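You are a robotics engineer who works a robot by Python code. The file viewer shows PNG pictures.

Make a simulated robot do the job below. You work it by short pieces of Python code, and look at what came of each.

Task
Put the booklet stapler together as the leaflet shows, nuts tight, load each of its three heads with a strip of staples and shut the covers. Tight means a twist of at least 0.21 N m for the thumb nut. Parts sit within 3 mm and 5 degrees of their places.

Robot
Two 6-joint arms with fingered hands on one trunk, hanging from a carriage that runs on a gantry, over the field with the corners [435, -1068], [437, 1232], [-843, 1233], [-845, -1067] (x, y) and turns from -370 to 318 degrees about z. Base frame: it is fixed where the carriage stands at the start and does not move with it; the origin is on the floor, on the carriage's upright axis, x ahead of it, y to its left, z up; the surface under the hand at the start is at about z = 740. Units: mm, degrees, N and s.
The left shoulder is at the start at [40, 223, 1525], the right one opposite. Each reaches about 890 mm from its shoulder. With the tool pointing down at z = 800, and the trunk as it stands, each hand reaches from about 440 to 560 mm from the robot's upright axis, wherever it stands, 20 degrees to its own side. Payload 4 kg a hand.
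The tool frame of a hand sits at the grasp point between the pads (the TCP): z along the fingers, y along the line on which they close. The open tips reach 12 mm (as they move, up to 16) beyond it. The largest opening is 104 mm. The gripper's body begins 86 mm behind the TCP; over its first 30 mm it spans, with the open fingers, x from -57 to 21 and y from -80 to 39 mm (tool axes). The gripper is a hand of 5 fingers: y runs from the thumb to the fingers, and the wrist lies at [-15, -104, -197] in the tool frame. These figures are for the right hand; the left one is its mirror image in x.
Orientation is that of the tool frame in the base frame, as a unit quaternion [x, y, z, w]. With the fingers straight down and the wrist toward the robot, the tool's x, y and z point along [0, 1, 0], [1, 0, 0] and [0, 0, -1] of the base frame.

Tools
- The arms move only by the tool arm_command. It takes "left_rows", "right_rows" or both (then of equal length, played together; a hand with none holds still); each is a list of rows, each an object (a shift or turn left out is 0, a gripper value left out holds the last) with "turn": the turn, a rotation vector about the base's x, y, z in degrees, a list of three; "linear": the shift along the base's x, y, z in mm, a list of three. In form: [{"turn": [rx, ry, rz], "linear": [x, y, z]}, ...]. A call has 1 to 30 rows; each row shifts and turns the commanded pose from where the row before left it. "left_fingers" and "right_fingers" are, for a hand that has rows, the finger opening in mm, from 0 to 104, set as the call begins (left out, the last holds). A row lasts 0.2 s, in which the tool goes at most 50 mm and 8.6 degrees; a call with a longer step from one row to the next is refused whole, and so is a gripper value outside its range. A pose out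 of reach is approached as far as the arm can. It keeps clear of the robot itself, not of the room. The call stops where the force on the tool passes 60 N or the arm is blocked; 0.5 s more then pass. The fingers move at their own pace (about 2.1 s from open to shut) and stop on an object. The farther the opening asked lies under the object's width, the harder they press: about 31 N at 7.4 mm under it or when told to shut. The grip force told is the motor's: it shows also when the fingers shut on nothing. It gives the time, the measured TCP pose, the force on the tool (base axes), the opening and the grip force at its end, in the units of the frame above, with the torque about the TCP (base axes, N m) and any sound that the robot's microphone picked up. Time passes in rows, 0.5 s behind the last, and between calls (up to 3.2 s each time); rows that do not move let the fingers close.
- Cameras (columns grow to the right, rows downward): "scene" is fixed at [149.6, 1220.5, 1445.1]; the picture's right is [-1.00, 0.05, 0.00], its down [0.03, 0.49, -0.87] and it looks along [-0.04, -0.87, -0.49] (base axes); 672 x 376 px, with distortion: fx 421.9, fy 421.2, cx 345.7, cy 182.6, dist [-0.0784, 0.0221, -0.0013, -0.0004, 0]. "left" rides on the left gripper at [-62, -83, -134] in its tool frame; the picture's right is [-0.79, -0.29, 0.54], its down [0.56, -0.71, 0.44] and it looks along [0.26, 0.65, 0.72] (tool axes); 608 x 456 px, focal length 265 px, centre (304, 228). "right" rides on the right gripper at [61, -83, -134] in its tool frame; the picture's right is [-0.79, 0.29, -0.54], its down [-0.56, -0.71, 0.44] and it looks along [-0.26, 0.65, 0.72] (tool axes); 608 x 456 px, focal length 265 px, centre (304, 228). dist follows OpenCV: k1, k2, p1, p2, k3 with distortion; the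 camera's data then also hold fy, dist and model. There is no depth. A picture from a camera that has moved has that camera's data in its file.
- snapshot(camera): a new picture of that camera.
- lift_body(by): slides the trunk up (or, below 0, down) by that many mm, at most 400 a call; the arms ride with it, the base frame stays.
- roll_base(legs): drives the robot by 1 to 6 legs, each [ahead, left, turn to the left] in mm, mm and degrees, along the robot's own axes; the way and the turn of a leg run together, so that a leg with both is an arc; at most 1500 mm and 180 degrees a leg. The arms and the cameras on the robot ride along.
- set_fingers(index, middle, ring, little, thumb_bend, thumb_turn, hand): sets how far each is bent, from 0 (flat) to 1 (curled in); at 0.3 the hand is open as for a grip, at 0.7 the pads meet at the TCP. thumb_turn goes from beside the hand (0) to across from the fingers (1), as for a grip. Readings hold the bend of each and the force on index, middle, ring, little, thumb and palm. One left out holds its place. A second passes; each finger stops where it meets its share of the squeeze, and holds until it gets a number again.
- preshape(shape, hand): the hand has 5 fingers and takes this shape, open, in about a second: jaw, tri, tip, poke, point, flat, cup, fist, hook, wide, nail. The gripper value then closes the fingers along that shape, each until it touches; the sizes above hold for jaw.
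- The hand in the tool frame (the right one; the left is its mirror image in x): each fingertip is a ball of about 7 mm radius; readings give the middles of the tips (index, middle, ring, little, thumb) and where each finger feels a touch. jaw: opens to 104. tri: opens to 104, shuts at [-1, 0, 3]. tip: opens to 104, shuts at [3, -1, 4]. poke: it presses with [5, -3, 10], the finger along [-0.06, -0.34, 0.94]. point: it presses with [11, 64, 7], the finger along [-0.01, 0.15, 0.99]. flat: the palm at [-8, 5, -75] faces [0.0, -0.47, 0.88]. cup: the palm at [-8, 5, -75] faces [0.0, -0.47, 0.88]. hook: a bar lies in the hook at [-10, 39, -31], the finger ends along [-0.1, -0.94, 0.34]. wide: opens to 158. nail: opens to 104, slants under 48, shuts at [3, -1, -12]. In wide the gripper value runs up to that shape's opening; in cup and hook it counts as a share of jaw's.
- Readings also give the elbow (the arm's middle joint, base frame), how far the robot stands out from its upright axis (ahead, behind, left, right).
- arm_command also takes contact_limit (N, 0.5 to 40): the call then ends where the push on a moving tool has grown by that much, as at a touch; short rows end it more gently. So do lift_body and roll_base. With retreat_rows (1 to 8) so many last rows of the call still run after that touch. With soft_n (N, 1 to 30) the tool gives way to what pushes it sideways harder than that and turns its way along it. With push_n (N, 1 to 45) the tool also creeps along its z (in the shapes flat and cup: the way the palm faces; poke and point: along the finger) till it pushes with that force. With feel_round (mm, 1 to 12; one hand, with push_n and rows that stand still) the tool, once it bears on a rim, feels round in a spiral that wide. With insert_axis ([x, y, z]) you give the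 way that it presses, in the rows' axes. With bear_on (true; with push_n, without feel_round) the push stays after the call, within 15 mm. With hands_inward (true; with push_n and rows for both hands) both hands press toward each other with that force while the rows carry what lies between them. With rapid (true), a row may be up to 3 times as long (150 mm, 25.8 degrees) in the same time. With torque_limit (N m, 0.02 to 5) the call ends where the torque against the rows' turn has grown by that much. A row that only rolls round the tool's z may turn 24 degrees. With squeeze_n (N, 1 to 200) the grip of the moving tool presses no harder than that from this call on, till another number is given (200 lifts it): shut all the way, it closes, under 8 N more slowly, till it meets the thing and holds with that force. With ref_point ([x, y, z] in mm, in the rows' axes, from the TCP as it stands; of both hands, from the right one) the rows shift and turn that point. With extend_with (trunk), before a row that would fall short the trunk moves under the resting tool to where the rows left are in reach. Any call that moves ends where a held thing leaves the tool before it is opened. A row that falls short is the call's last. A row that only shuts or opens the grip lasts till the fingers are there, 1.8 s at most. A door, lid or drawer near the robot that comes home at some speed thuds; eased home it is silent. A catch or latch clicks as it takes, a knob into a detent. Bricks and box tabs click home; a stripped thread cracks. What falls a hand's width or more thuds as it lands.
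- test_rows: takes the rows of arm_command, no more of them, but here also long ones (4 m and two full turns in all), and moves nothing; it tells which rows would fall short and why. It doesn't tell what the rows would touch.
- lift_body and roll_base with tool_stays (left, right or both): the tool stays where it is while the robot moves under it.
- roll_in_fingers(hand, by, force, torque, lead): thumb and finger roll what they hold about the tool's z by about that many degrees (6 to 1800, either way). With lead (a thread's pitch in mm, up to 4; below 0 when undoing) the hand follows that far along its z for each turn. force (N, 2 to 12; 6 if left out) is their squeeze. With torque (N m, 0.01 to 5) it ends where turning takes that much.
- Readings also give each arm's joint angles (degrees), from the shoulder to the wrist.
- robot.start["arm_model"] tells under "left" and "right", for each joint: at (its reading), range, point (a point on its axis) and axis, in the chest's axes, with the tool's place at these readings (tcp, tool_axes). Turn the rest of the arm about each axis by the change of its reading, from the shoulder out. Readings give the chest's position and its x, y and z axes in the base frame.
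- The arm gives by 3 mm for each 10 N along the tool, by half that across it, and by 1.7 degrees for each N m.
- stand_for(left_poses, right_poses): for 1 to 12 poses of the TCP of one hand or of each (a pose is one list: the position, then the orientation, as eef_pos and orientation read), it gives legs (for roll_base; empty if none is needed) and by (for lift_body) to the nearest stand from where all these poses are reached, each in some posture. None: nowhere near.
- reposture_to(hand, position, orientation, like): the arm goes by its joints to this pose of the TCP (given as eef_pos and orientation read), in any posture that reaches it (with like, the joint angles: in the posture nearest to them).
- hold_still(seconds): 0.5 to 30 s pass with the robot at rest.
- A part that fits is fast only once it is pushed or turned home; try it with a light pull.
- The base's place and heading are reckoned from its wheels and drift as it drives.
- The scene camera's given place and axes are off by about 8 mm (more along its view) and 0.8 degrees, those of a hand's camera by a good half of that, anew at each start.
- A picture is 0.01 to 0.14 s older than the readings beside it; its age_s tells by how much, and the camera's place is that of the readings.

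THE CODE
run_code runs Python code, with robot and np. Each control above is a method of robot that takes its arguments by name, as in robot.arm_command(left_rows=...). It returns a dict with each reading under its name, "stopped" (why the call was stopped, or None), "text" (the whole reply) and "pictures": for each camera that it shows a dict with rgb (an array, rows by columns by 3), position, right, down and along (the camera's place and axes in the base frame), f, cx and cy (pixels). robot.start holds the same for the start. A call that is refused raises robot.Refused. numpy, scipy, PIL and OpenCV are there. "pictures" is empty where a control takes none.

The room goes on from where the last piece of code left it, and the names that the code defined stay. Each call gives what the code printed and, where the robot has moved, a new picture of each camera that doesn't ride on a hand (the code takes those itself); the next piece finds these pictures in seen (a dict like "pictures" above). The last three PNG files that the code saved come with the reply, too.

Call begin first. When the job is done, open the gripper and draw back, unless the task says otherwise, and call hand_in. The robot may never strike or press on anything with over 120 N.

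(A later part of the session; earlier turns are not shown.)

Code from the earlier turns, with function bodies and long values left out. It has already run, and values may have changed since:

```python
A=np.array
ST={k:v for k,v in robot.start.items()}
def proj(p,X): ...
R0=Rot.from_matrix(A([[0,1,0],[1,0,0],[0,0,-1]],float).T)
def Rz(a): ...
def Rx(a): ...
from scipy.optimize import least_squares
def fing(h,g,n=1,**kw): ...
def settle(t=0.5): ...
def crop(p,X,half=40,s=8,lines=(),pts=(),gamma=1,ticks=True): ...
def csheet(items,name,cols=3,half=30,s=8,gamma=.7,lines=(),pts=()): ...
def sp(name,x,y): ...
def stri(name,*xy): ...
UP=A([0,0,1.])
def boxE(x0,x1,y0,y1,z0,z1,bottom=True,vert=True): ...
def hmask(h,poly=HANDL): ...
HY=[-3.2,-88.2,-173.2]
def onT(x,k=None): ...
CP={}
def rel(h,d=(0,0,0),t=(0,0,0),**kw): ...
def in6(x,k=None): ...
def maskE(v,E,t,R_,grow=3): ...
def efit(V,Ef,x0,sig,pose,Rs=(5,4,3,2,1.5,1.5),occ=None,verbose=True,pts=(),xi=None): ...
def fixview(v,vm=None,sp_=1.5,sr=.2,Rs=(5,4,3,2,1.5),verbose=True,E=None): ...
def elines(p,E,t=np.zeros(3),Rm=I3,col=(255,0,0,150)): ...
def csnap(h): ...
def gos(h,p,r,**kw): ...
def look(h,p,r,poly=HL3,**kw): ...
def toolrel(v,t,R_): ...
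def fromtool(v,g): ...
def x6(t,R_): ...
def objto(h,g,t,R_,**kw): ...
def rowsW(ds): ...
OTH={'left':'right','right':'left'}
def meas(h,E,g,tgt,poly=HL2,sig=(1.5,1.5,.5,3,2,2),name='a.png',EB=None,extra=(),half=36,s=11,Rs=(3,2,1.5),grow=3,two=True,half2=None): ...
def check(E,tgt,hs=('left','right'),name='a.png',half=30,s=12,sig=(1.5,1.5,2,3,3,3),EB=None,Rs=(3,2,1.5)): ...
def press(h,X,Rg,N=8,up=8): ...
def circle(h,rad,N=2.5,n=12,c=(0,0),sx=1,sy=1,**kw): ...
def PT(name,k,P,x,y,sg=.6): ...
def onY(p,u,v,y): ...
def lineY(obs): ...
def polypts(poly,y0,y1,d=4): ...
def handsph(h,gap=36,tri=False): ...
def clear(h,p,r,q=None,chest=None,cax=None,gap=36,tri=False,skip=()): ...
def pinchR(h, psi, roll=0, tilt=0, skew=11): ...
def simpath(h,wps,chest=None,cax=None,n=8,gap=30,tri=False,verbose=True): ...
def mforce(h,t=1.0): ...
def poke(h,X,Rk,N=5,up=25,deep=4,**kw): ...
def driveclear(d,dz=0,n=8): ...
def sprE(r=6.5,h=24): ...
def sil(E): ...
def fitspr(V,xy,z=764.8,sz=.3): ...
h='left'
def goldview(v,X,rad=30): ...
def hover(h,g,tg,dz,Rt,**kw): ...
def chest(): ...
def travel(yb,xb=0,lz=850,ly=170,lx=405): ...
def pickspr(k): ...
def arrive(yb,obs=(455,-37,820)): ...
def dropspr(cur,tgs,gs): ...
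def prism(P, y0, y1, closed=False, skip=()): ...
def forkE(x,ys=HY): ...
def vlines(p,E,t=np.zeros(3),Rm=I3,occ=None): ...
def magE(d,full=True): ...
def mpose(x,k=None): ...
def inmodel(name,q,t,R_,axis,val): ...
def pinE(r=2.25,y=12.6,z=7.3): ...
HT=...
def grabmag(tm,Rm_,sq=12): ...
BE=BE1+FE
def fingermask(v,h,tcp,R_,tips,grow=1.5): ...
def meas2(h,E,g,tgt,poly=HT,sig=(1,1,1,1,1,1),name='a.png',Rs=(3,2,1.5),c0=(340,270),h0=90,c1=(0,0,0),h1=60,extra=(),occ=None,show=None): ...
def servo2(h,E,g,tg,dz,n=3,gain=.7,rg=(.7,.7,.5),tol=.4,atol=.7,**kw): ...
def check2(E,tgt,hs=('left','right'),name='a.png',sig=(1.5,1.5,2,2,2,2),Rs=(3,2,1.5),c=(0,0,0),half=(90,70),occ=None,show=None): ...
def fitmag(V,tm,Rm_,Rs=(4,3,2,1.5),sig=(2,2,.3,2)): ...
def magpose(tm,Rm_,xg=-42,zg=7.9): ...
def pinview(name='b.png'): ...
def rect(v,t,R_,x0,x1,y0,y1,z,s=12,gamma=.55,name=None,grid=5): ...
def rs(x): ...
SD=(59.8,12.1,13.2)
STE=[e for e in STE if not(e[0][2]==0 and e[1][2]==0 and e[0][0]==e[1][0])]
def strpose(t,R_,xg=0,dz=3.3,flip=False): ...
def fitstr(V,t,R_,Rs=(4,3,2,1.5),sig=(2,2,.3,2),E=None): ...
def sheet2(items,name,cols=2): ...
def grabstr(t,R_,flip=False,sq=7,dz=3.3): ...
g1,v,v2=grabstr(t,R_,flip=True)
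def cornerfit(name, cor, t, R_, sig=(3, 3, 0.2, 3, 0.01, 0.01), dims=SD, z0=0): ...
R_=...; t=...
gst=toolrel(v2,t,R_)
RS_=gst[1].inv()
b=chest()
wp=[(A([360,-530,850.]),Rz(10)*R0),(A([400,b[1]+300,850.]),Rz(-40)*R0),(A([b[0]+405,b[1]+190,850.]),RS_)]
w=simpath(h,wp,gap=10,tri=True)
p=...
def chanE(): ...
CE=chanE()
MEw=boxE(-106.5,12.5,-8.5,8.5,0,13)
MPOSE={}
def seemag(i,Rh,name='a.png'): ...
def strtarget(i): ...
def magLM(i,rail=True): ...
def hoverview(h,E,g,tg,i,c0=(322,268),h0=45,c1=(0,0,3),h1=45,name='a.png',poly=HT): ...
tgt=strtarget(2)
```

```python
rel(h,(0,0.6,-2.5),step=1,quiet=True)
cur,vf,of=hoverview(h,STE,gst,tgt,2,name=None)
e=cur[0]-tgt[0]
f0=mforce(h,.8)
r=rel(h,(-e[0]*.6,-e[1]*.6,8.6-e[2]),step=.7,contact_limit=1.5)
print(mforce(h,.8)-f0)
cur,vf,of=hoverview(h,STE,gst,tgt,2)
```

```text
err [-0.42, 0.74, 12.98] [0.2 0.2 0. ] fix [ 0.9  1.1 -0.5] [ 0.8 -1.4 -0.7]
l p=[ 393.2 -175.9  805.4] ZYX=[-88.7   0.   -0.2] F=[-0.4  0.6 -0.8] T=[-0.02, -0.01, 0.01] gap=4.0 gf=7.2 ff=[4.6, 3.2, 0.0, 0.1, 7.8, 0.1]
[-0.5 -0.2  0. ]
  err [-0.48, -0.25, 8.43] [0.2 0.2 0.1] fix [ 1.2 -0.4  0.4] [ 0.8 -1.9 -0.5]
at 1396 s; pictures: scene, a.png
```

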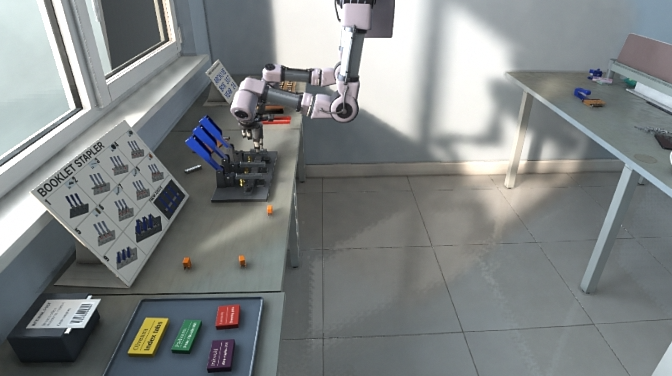

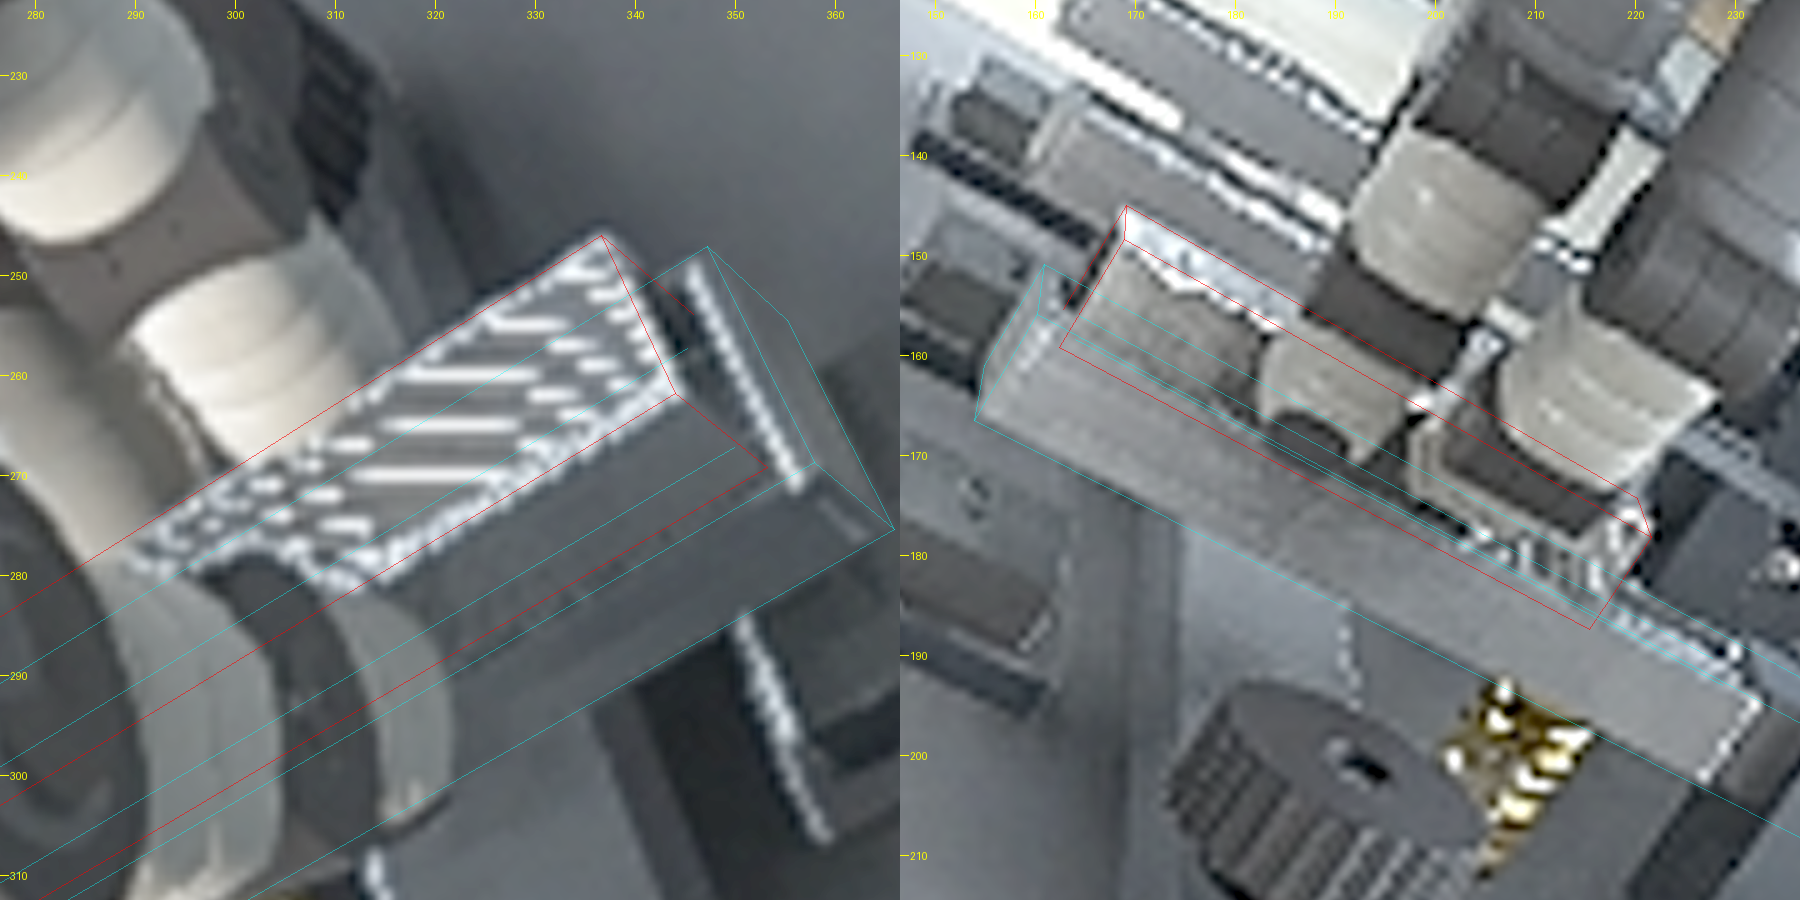

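```python
r=rel(h,(0,0,-1.6),step=.4,contact_limit=1.2)
print(mforce(h,.8)-f0)
cur,vf,of=hoverview(h,STE,gst,tgt,2,name=None)
r=fing(h,22,6)
rel(h,(0,0,16),step=3,quiet=True)
def seatview(i,E,tg,name='a.png',h0=55,h1=50,c1=(10,0,0)):
    settle();v=csnap(h);v['mask']=hmask(h,HT)
    vf=fixview(v,maskE(v,E,*tg,3),Rs=(4,3,2,1.5),verbose=False)
    o=csnap(OTH[h]);om=fingermask(o,h,vf['tcp'],vf['R'],ST[h+'_fingertips'],1)
    of=fixview(o,maskE(om,E,*tg,2),Rs=(3,2,1.5),verbose=False)
    ln=lambda w:elines(w,E,*tg)+elines(w,MEw,*MPOSE[i],col=(0,255,255,110))
    sheet2([(vf,crop(vf,tg[0]+[0,0,10],h0,450//h0,ln(vf),gamma=.6)),(of,crop(of,tg[0]+c1,h1,450//h1,ln(of),gamma=.7))],name)
    return vf,of
vf,of=seatview(2,STE,tgt)
```

```text
l p=[ 391.  -176.6  804.3] ZYX=[-88.7   0.   -0.2] F=[ 0.7 -0.3 -0.1] T=[0.05, 0.0, -0.02] gap=3.9 gf=7.3 ff=[5.2, 2.8, 0.0, 0.1, 7.8, 0.0]
[-0.5 -0.6 -0.1]
  err [-1.62, -0.28, 7.51] [0.3 0.1 0.1] fix [ 0.6 -0.5 -0.2] [ 0.8 -1.8 -0.6]
l p=[ 391.  -176.5  804.4] ZYX=[-88.7   0.   -0.2] F=[-0.1 -0.1  0. ] T=[0.03, -0.01, 0.02] gap=23.0 gf=0.0 ff=[0.0, 0.1, 0.1, 0.0, 0.0, 0.0]
at 1403 s; pictures: scene, a.png
```

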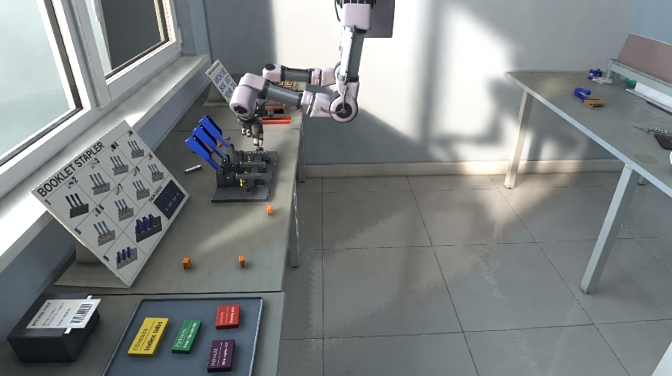

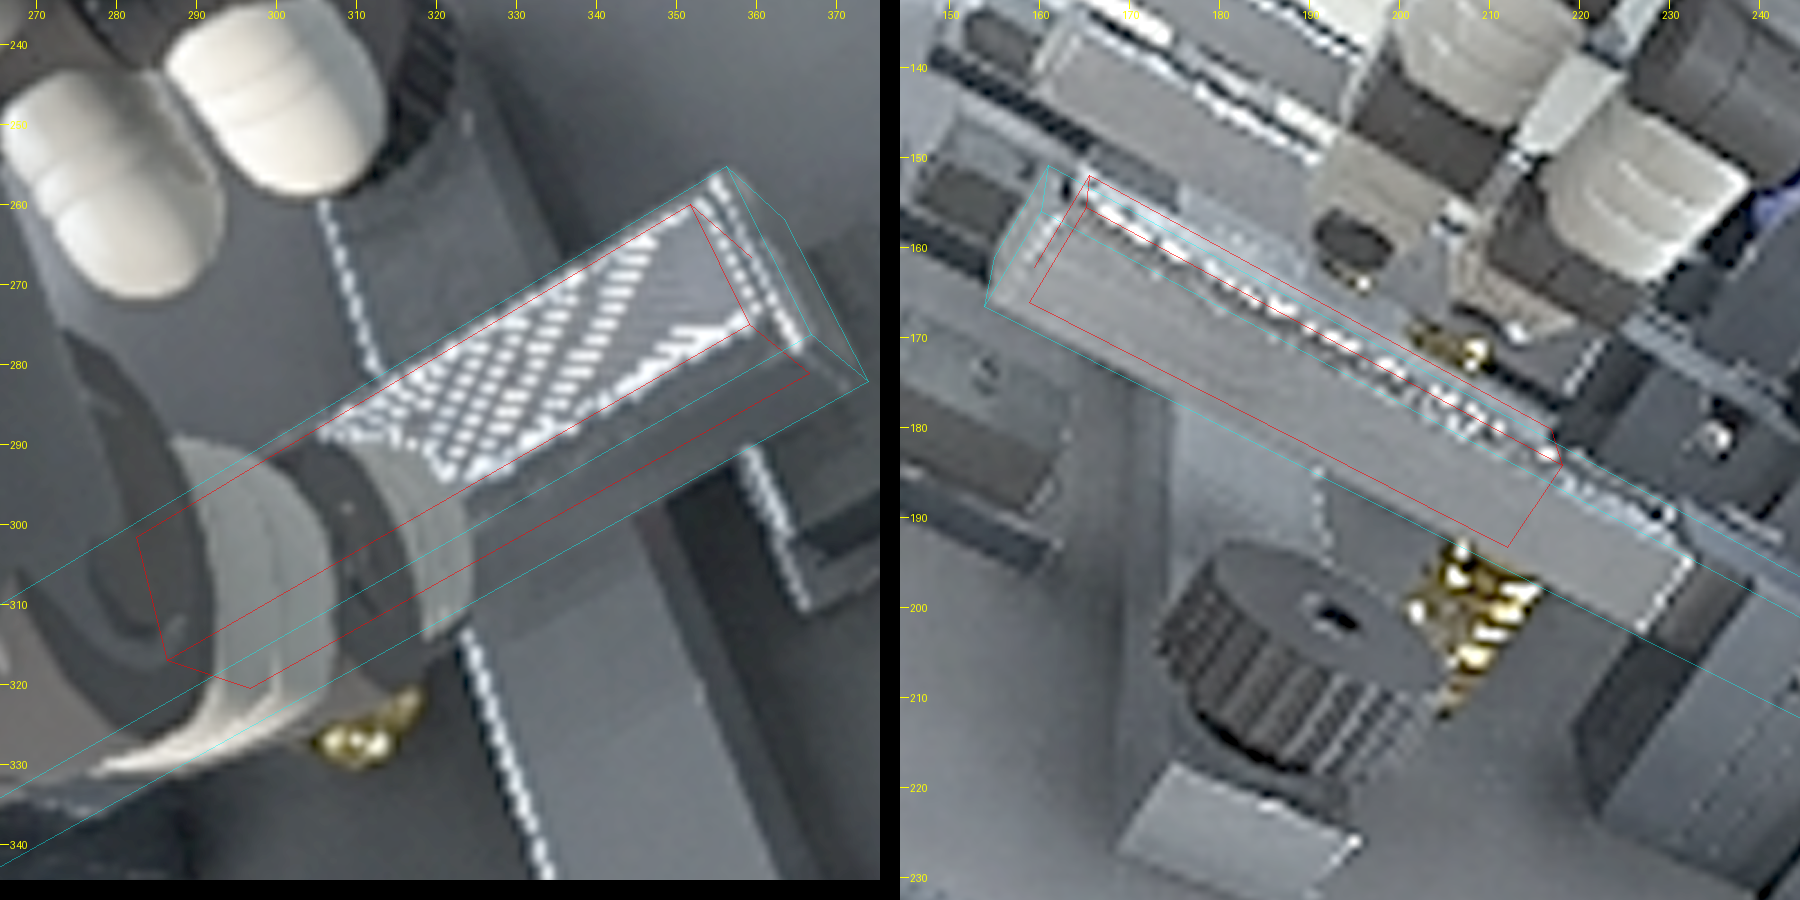

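```python
rel(h,(0,0,20),step=8,quiet=True)
travel(-630,xb=150)
c2=A([579.5,-412.6,740.7])
V2=[]
for p,r in [((590,-440,812),Rz(-90)*R0),((600,-430,805),Rz(-55)*R0),((575,-430,805),Rz(-90)*Rx(20)*R0)]:
    w=simpath(h,[(A(p,float),r)],gap=22,tri=True)
    if w[:,5].min()<10 or w[:,0].max()>1 or w[:,2].min()<-10.5: continue
    V2.append(look(h,p,r,poly=HT,step=15,astep=5))
csheet([(v,c2+[0,5,8]) for v in V2],'a.png',3,half=64,s=5,gamma=.7)
```

```text
{'left': {'covers': 44, 'forks': 46, 'leaf': 255, 'wall': 204, 'nuts': 56, 'plate': 72, 'table': 110}, 'right': {'covers': 200, 'forks': 195, 'leaf': 456, 'wall': 210, 'nuts': 157, 'plate': 161, 'table': 123}}
base [144.3, -631.3, -1.3] [144.9, -633.2, 1324.8] None L [ 550.4 -463.3  850.2] R [ 554.8 -688.2  875.2]
[ 590. -440.  812.] [  11.4    5.7    0.    93.7   43.6 -101.   -79.6] e 0 margin 9 q2 3 q6 101 jump 2 clear 72.0
[ 600. -430.  805.] [  2.6   5.3   0.  101.9  34.5 -81.1 -51.2] e 0 margin 17 q2 5 q6 81 jump 4 clear 65.0
[ 575. -430.  805.] [ -3.1   8.8   0.  107.6  45.  -83.1 -90.3] e 0 margin 29 q2 6 q6 81 jump 5 clear 61.0
at 1416 s; pictures: scene, a.png
```

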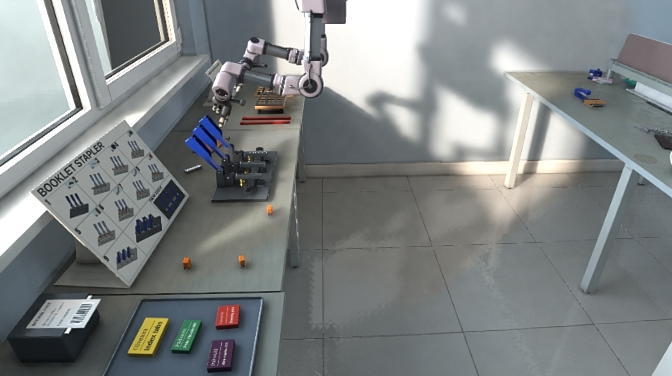

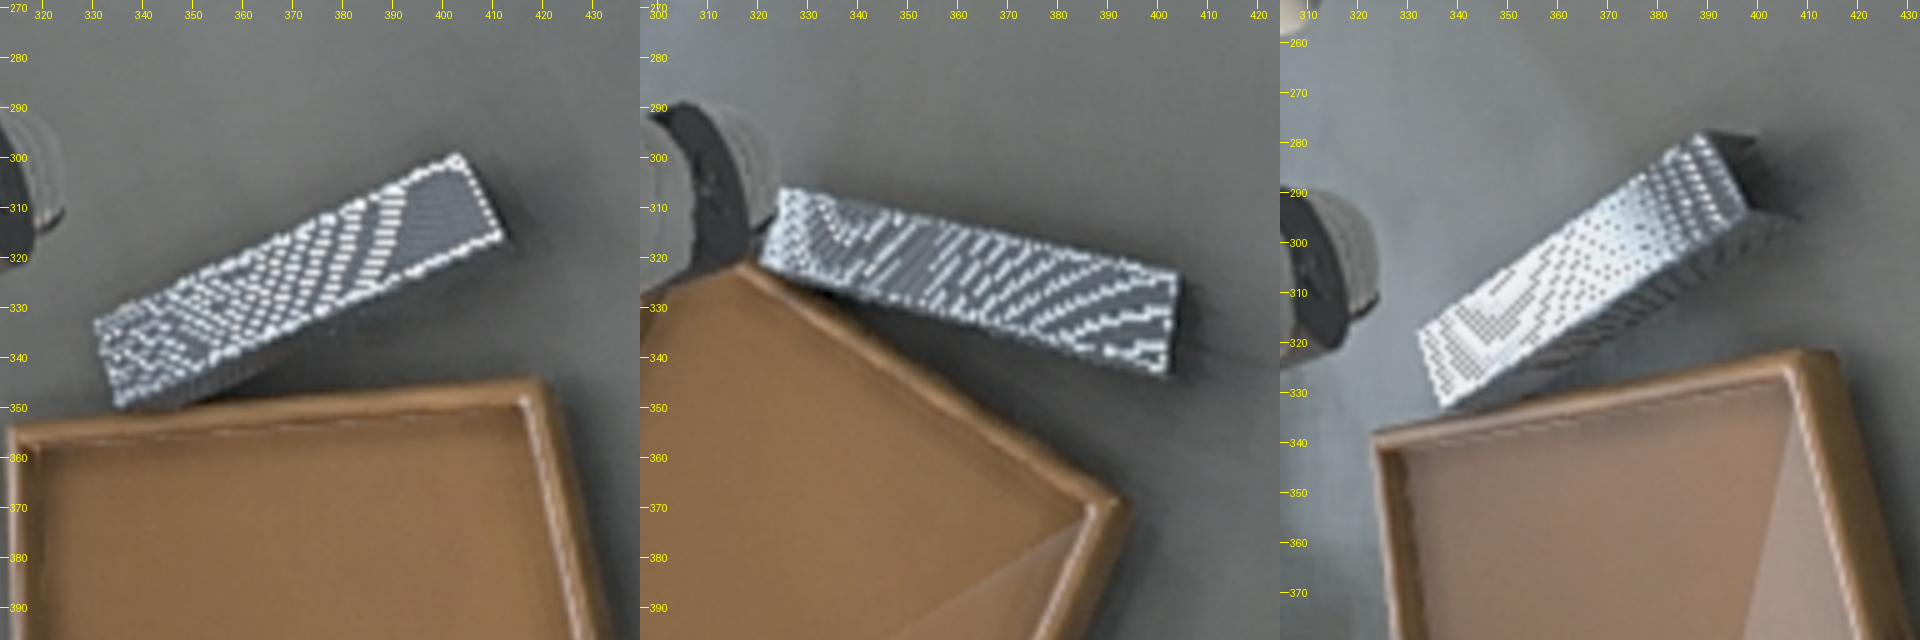

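```python
n='a.png'
t,R_=cornerfit(n,[((93,322),(1,-1,1)),((116,408),(1,1,1)),((460,153),(-1,-1,1)),((505,238),(-1,1,1)),
 ((780,186),(1,-1,1)),((758,265),(1,1,1)),((1178,272),(-1,-1,1)),((1168,376),(-1,1,1)),
 ((1416,330),(1,-1,1)),((1442,408),(1,1,1)),((1700,132),(-1,-1,1)),((1748,208),(-1,1,1)),((1803,219),(-1,1,0)),((1760,140),(-1,-1,0))],c2,Rz(-4),sig=(5,5,1,5,.01,.01))
print(x6(t,R_))
ta=stri(n,(8,428),(750,258),(1372,432));tb=stri(n,(540,382),(1112,497),(1805,355));stri(n,(527,400),(1093,510),(1790,370))
print(R_.inv().apply(ta-t),R_.inv().apply(tb-t))
ts2,Rs2=t,R_
```

```text
corner fit [ 0.7 -1.2 -1.2  0.3 -0.  -0. ] [ 1.2 -0.7  1.5 -1.6  0.3 -0.7 -0.2 -1.1  1.1  0.3  1.7  0.4  0.3  0.4 -0.4 -0.6 -0.1  1.1 -0.2  0.8 -0.3  0.4 -1.4  1.6 -1.   0.9 -1.   0.8]
[ 580.2 -413.8  739.5   -3.7   -0.    -0. ]
[ 620.5 -411.5  756.2] [6.7 7.8 1.2]
[ 557.9 -390.4  743.8] [0.4 0.8 0.6]
[ 559.7 -388.7  746.3] [0.4 0.7 1. ]
[40.1  4.9 16.7] [-23.7  22.    4.3]
at 1416 s; pictures: none, as the robot has not moved
```

```python
ts2[2]=740.2
pg,Rg=strpose(ts2+Rs2.apply([0,-.7,0]),Rs2,xg=-19,dz=3.3)
fing(h,17,3,quiet=True)
gos(h,pg+[0,0,40],Rg,step=12,quiet=True)
v=look(h,pg+[0,0,13],Rg,poly=HT,step=6)
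print(v['tcp']-pg,ST['left_fingertips'])
tips=[v['tcp']+v['R'].apply(ST['left_fingertips'][k])-[0,0,13] for k in(0,1,4)]
print([np.round(Rs2.inv().apply(q-ts2),1) for q in tips])
sheet2([(v,crop(v,(320,290),56,8,elines(v,STE,ts2,Rs2),gamma=.6))],'a.png',1)
```

```text
[ 0.4  1.8 12.9] [[-6.8, 15.6, 3.3], [9.4, 15.2, 3.4], [24.9, -6.6, -54.2], [42.8, -10.3, -60.8], [0.4, -16.8, 2.5]]
[array([-26.5, -15.2,  10.2]), array([-10.3, -14.9,  10.1]), array([-19.2,  17.2,  11. ])]
at 1420 s; pictures: scene, a.png
```

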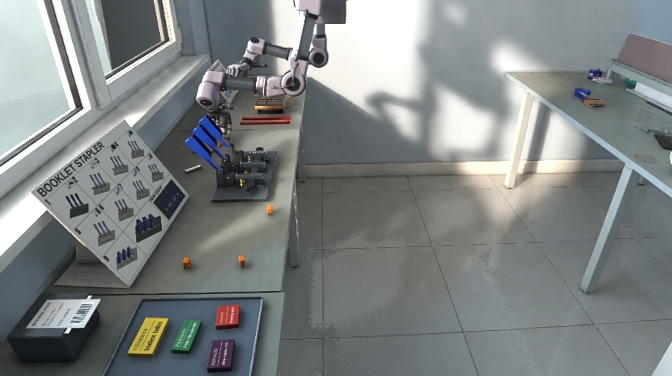

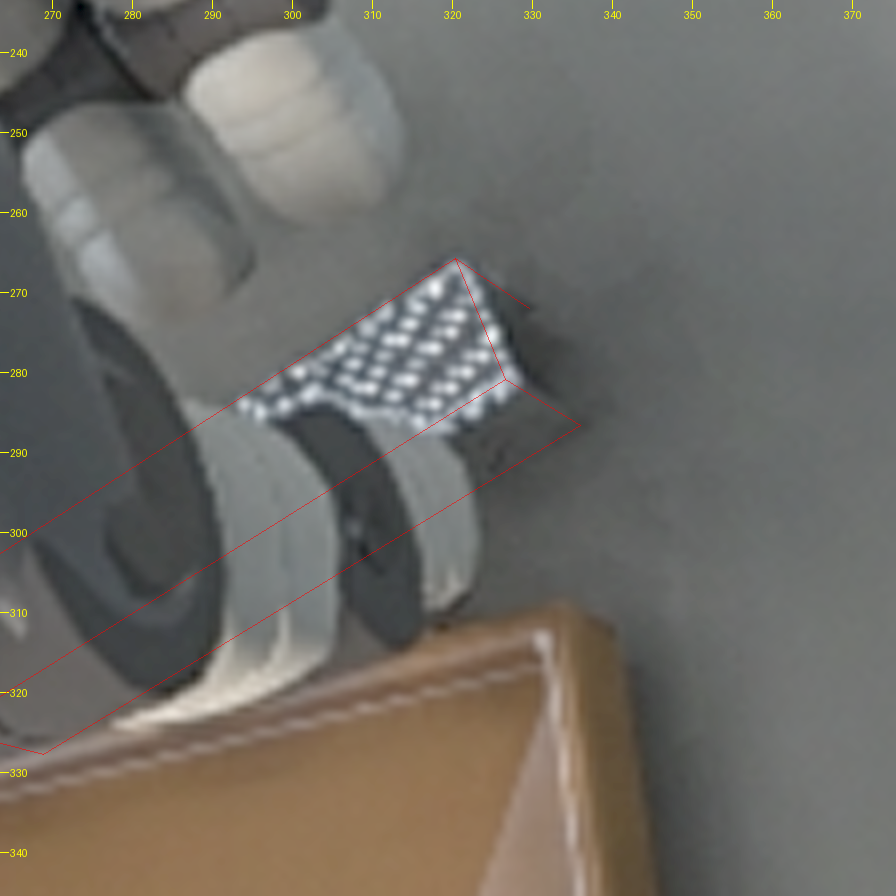

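```python
r=rel(h,(0.2,-1.9,-13),step=1.5,contact_limit=2)
assert not r['stopped']
fing(h,0,8,squeeze_n=5,quiet=True);fing(h,0,3,squeeze_n=7)
settle();v=csnap(h);print(ST['left_touch'])
rel(h,(0,-2,5),step=1.5,quiet=True)
rel(h,(-15,-40,0),step=8,quiet=True)
settle();v2=csnap(h)
r=rel(h,(0,0,-6.5),step=.7,contact_limit=1.5)
fing(h,24,5,quiet=True)
rel(h,(0,0,20),step=5,quiet=True)
tn=ts2+[-15,-42,0]
pg,Rg=strpose(tn,Rs2)
va=look(h,pg+[12,-18,45],Rg,poly=HT,step=10)
sheet2([(w,crop(w,c_,56,8,elines(w,STE,tn,Rs2) if w is va else (),gamma=.6)) for w,c_ in((v2,(320,290)),(va,tn+[0,0,7]))],'a.png')
```

```text
l p=[ 560.5 -414.9  754.3] ZYX=[-93.9  -0.   -0.1] F=[ 0.7  0.  -0.4] T=[0.01, 0.01, 0.0] gap=17.0 gf=0.1 ff=[0.0, 0.0, 0.1, 0.1, 0.2, 0.1]
l p=[ 560.6 -415.   754.3] ZYX=[-93.9   0.    0. ] F=[-0.5  0.   0.1] T=[-0.01, -0.01, 0.0] gap=6.3 gf=7.0 ff=[4.3, 3.9, 0.0, 0.1, 8.1, 0.0]
[[-7.0, 6.3, 4.1], [10.1, 5.5, 4.1], None, None, [0.7, -6.0, 2.7]]
l p=[ 544.8 -455.9  754.2] ZYX=[-93.9   0.    0. ] F=[-0.1  0.   1. ] T=[0.04, 0.01, 0.01] gap=4.9 gf=7.1 ff=[4.1, 4.1, 0.0, 0.0, 8.2, 0.0] STOP:stopped in row 9 (left hand): the force on the tool changed by as much as was asked; the commanded pose now lies on the row's line, as far along as th
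at 1436 s; pictures: scene, a.png
```

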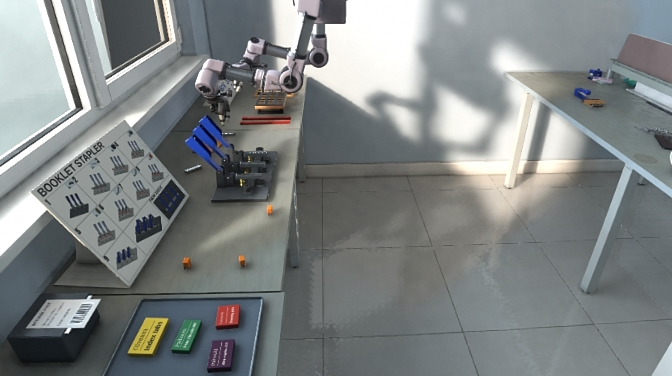

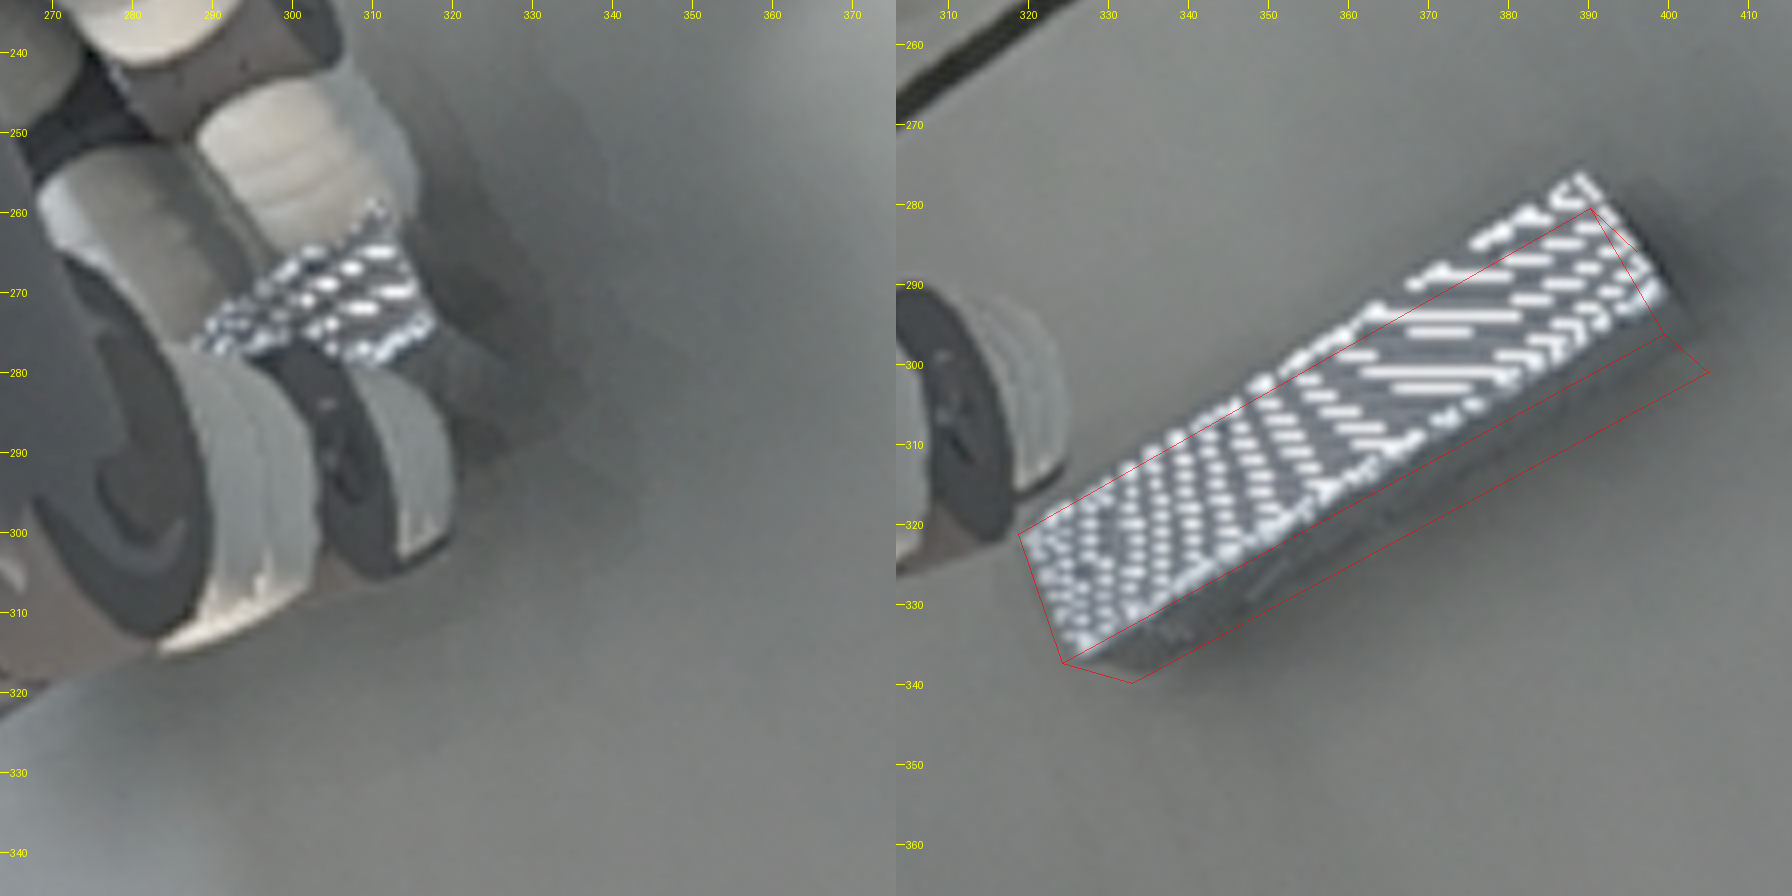

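```python
tn[2]=740.4
t,R_=cornerfit('a.png',[((1020,535),(1,-1,1)),((1078,660),(1,1,1)),((1582,170),(-1,-1,1)),((1664,292),(-1,1,1)),((1702,330),(-1,1,0))],tn,Rs2,sig=(5,5,.3,5,.01,.01))
print(x6(t,R_))
pg,Rg=strpose(t,R_)
gos(h,pg+[0,0,30],Rg,step=10,quiet=True)
g1,v,v2=grabstr(t,R_)
```

```text
corner fit [-1.3 -1.3  0.1  3.3 -0.  -0. ] [ 0.8 -0.1 -0.1 -0.1 -0.3  0.3 -0.5 -0.1  0.2  0.2]
[ 563.9 -457.1  740.5   -0.4   -0.    -0. ]
tcp err [ 0.5  0.2 -0.8]
l p=[ 562.7 -457.9  753.1] ZYX=[-90.2   0.1  -0.1] F=[-0.5 -0.6 -1. ] T=[0.02, -0.04, 0.01] gap=8.3 gf=7.1 ff=[3.4, 3.3, 0.1, 0.0, 6.6, 0.0]
[[-6.0, 10.8, 4.1], [9.7, 9.8, 3.5], [26.5, -4.3, -65.7], [43.1, -6.3, -70.3], [-0.1, -13.4, 3.0]] [[-7.7, 4.8, 4.3], [10.8, 4.6, 3.4], None, None, [-0.6, -8.0, 2.8]]
weight [-0.3  0.2  0.1] [[-7.1, 4.8, 4.8], [10.2, 5.2, 4.3], None, None, [-0.3, -7.1, 2.7]]
[ 0.6 -0.5 12.8]
at 1448 s; pictures: scene, a.png
```

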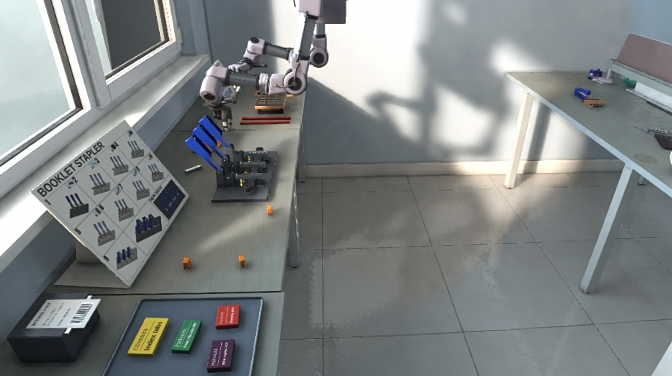

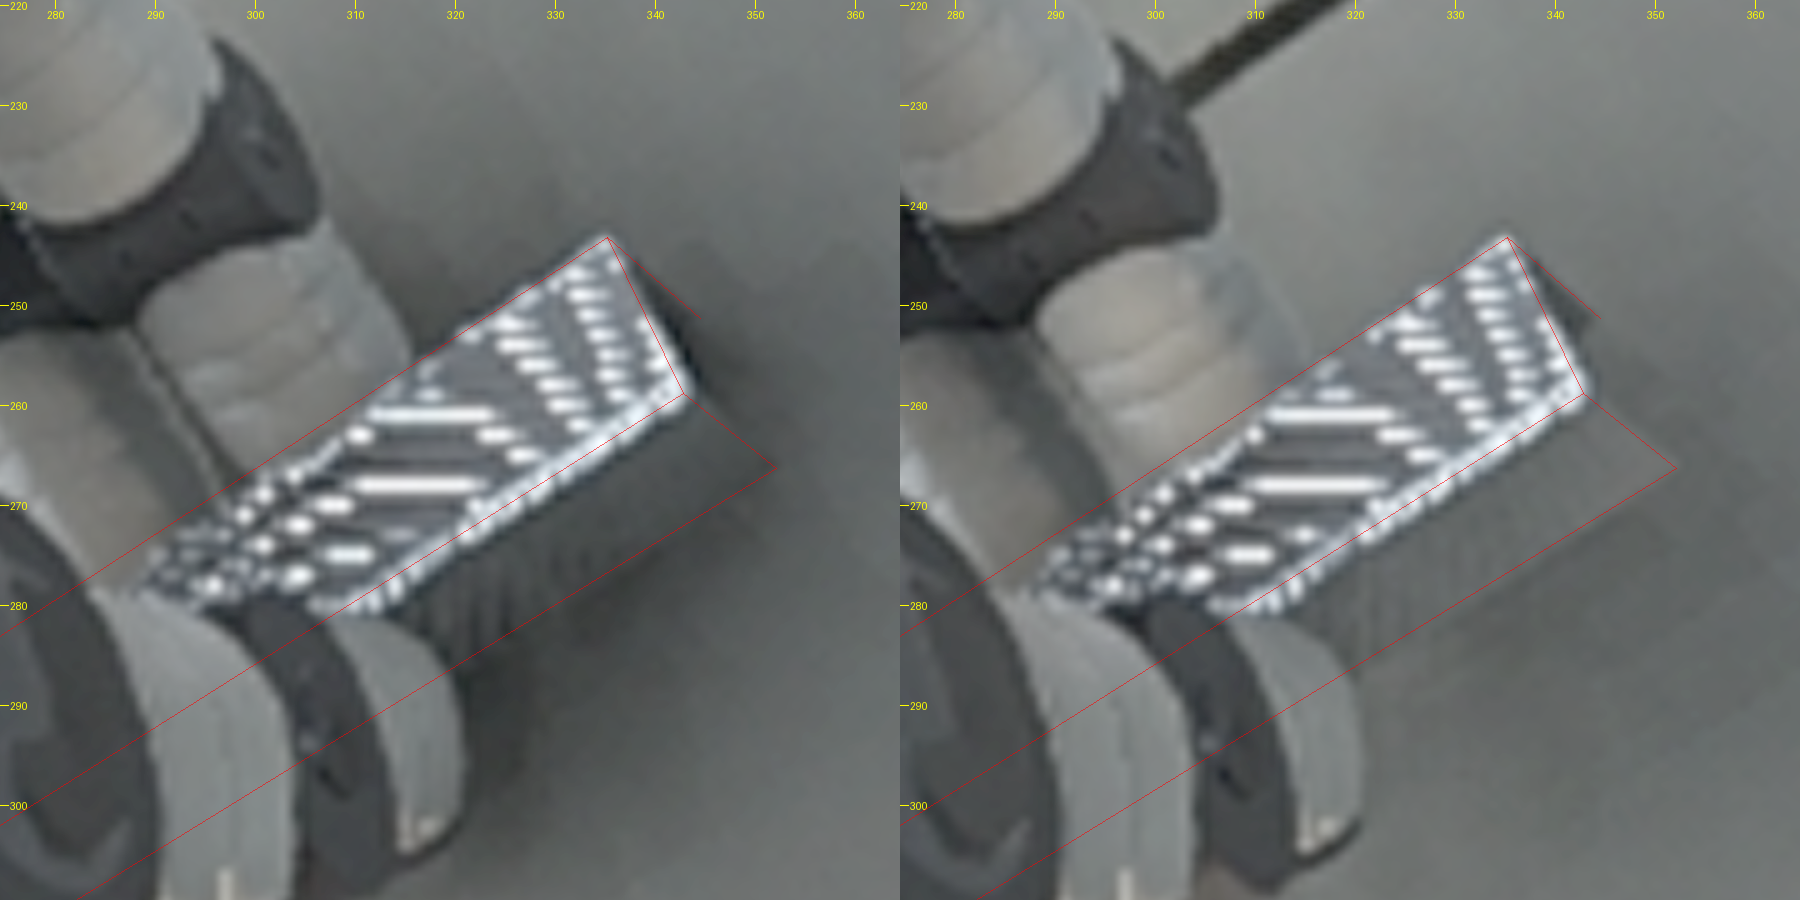

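```python
rel(h,(0,0,-16),step=4,quiet=True)
r=rel(h,(0,0,-5.5),step=.6,contact_limit=1.5)
settle();vd=csnap(h)
fing(h,16,4,quiet=True)
rel(h,(0,0,1.4),quiet=True);settle();vu=csnap(h);print(vd['tcp'],vu['tcp'])
fing(h,0,7,squeeze_n=5,quiet=True);fing(h,0,3,squeeze_n=7)
settle();v=csnap(h)
g1=toolrel(v,t,R_);print(g1[0],ST['left_touch'])
rel(h,(0,0,20),step=4,quiet=True);settle()
v2=csnap(h);v2['mask']=hmask(h,HT)
sheet2([(w,crop(w,(320,265),45,10,elines(w,STE,*fromtool(w,g1)),gamma=.6)) for w in(v,v2)],'a.png')
```

```text
l p=[ 563.8 -458.2  754. ] ZYX=[-90.2   0.1  -0.1] F=[0.4 1.1 1.4] T=[0.0, -0.03, 0.01] gap=8.2 gf=6.8 ff=[3.5, 3.3, 0.0, 0.0, 6.9, 0.0] STOP:stopped in row 10 (left hand): the force on the tool changed by as much as was asked; the commanded pose now lies on the row's line, as far along as t
[ 563.9 -458.2  754.3] [ 564.  -457.4  754.8]
l p=[ 563.4 -458.3  754.4] ZYX=[-90.2   0.1  -0.1] F=[-0.1  0.5  0.3] T=[0.0, 0.0, 0.0] gap=4.8 gf=6.7 ff=[3.8, 4.1, 0.0, 0.0, 8.0, 0.0]
[-0.2 -0.3 14.3] [[-6.6, 6.0, 3.1], [10.5, 6.4, 4.2], None, None, [0.6, -6.9, 3.9]]
at 1460 s; pictures: scene, a.png
```

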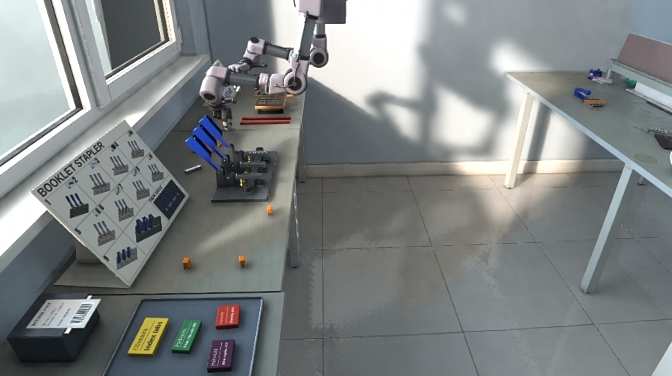

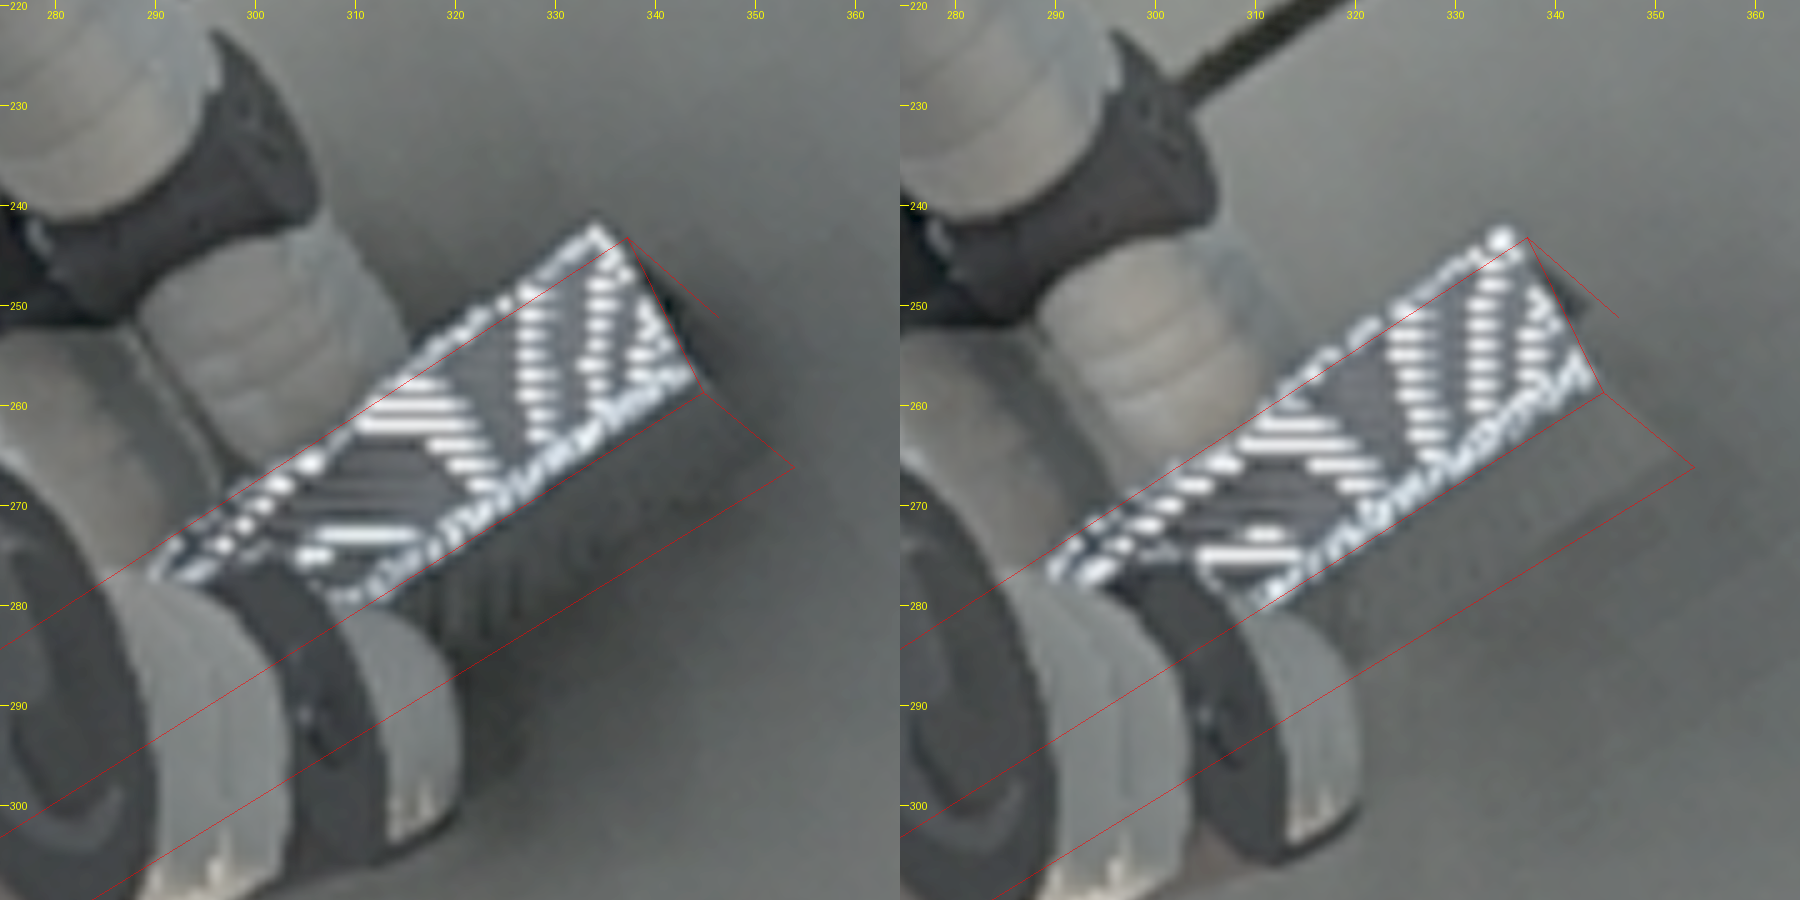

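```python
t_,R_t=fromtool(v2,(g1[0]+[0,0,-.4],g1[1]))
t_,R_t=cornerfit('a.png',[((1503,229),(-1,-1,1)),((1590,384),(-1,1,1)),((1590,312),(-1,-1,0)),((1280,604),(None,1,1)),((1275,384),(None,-1,1))],t_,R_t,sig=(2,2,.4,1.2,.3,.3))
gst=toolrel(v2,t_,R_t);print(gst[0],(gst[1].inv()*R0.inv()).as_euler('ZYX',degrees=True))
RS_=gst[1].inv()
p=CP[h][0];gos(h,(p[0],p[1],850),RS_,step=15,quiet=True)
travel(-560,xb=0)
arrive(-262,obs=(440,-36,824))
MPOSE[1],vf=seemag(1,RS_,'b.png')
tgt=strtarget(1);print(tgt[0])
objto(h,gst,tgt[0]+[0,0,30],tgt[1],step=10,quiet=True)
objto(h,gst,tgt[0]+[0,0,15.5],tgt[1],step=4,quiet=True)
cur,vf,of=hoverview(h,STE,gst,tgt,1)
```

```text
corner fit [ 0.8  0.2  0.1  2.2  0.  -0.1] [ 0.1  0.4 -0.4 -0.1  0.6  0.  -0.6 -0.9  0.5  0.7]
[ 0.6 -0.5 13.8] [-92.1   0.3  -0.1]
{'left': {'covers': 127, 'forks': 174, 'leaf': 373, 'wall': 211, 'nuts': 136, 'plate': 137, 'table': 110}, 'right': {'covers': 413, 'forks': 409, 'leaf': 662, 'wall': 215, 'nuts': 362, 'plate': 351, 'table': 123}}
base [4.8, -556.2, -1.0] [4.0, -557.2, 1325.2] None L [ 407.5 -387.7  850.1] R [ 413.3 -612.2  874.8]
{'left': {'covers': 56, 'forks': 59, 'leaf': 232, 'wall': 346, 'nuts': 55, 'plate': 71, 'table': 110}, 'right': {'covers': 143, 'forks': 136, 'leaf': 397, 'wall': 355, 'nuts': 107, 'plate': 119, 'table': 122}}
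base [6.3, -261.1, -1.1] [6.1, -263.7, 1325.1] None L [413.7 -94.2 849. ] R [ 419.  -319.1  875.1]
fit [0.64, -0.21, -0.17, 0.0] sd [0.06, 0.06, 0.04, 0.01] n 763 / 883 med 0.29
TW [-0.6  0.3  0.6] -0.06
[ 440.  -299.6  824. ] [ -1.4  -4.7   0.   97.4  64.4 -72.9 -77.6] e 0 margin 18 q2 -5 q6 73 jump 2 clear 64.0
fix left [0.46, -0.2, -0.32, -0.0, -0.05, -0.01] at mid [ 0.7 -0.2 -0.3] n 309 med 0.28
fit [466.95, -88.28, 780.3, 0.31] sd [0.01, 0.21, 0.01, 0.18] n 89 / 89 med 0.2
front y -0.6332367104318735
[394.2 -88.6 782.2]
  err [-0.26, 1.31, 16.81] [-0.2 -0.1  0. ] fix [ 1.5  1.1 -0.4] [ 0.8 -1.  -0.9]
at 1474 s; pictures: scene, b.png, a.png
```

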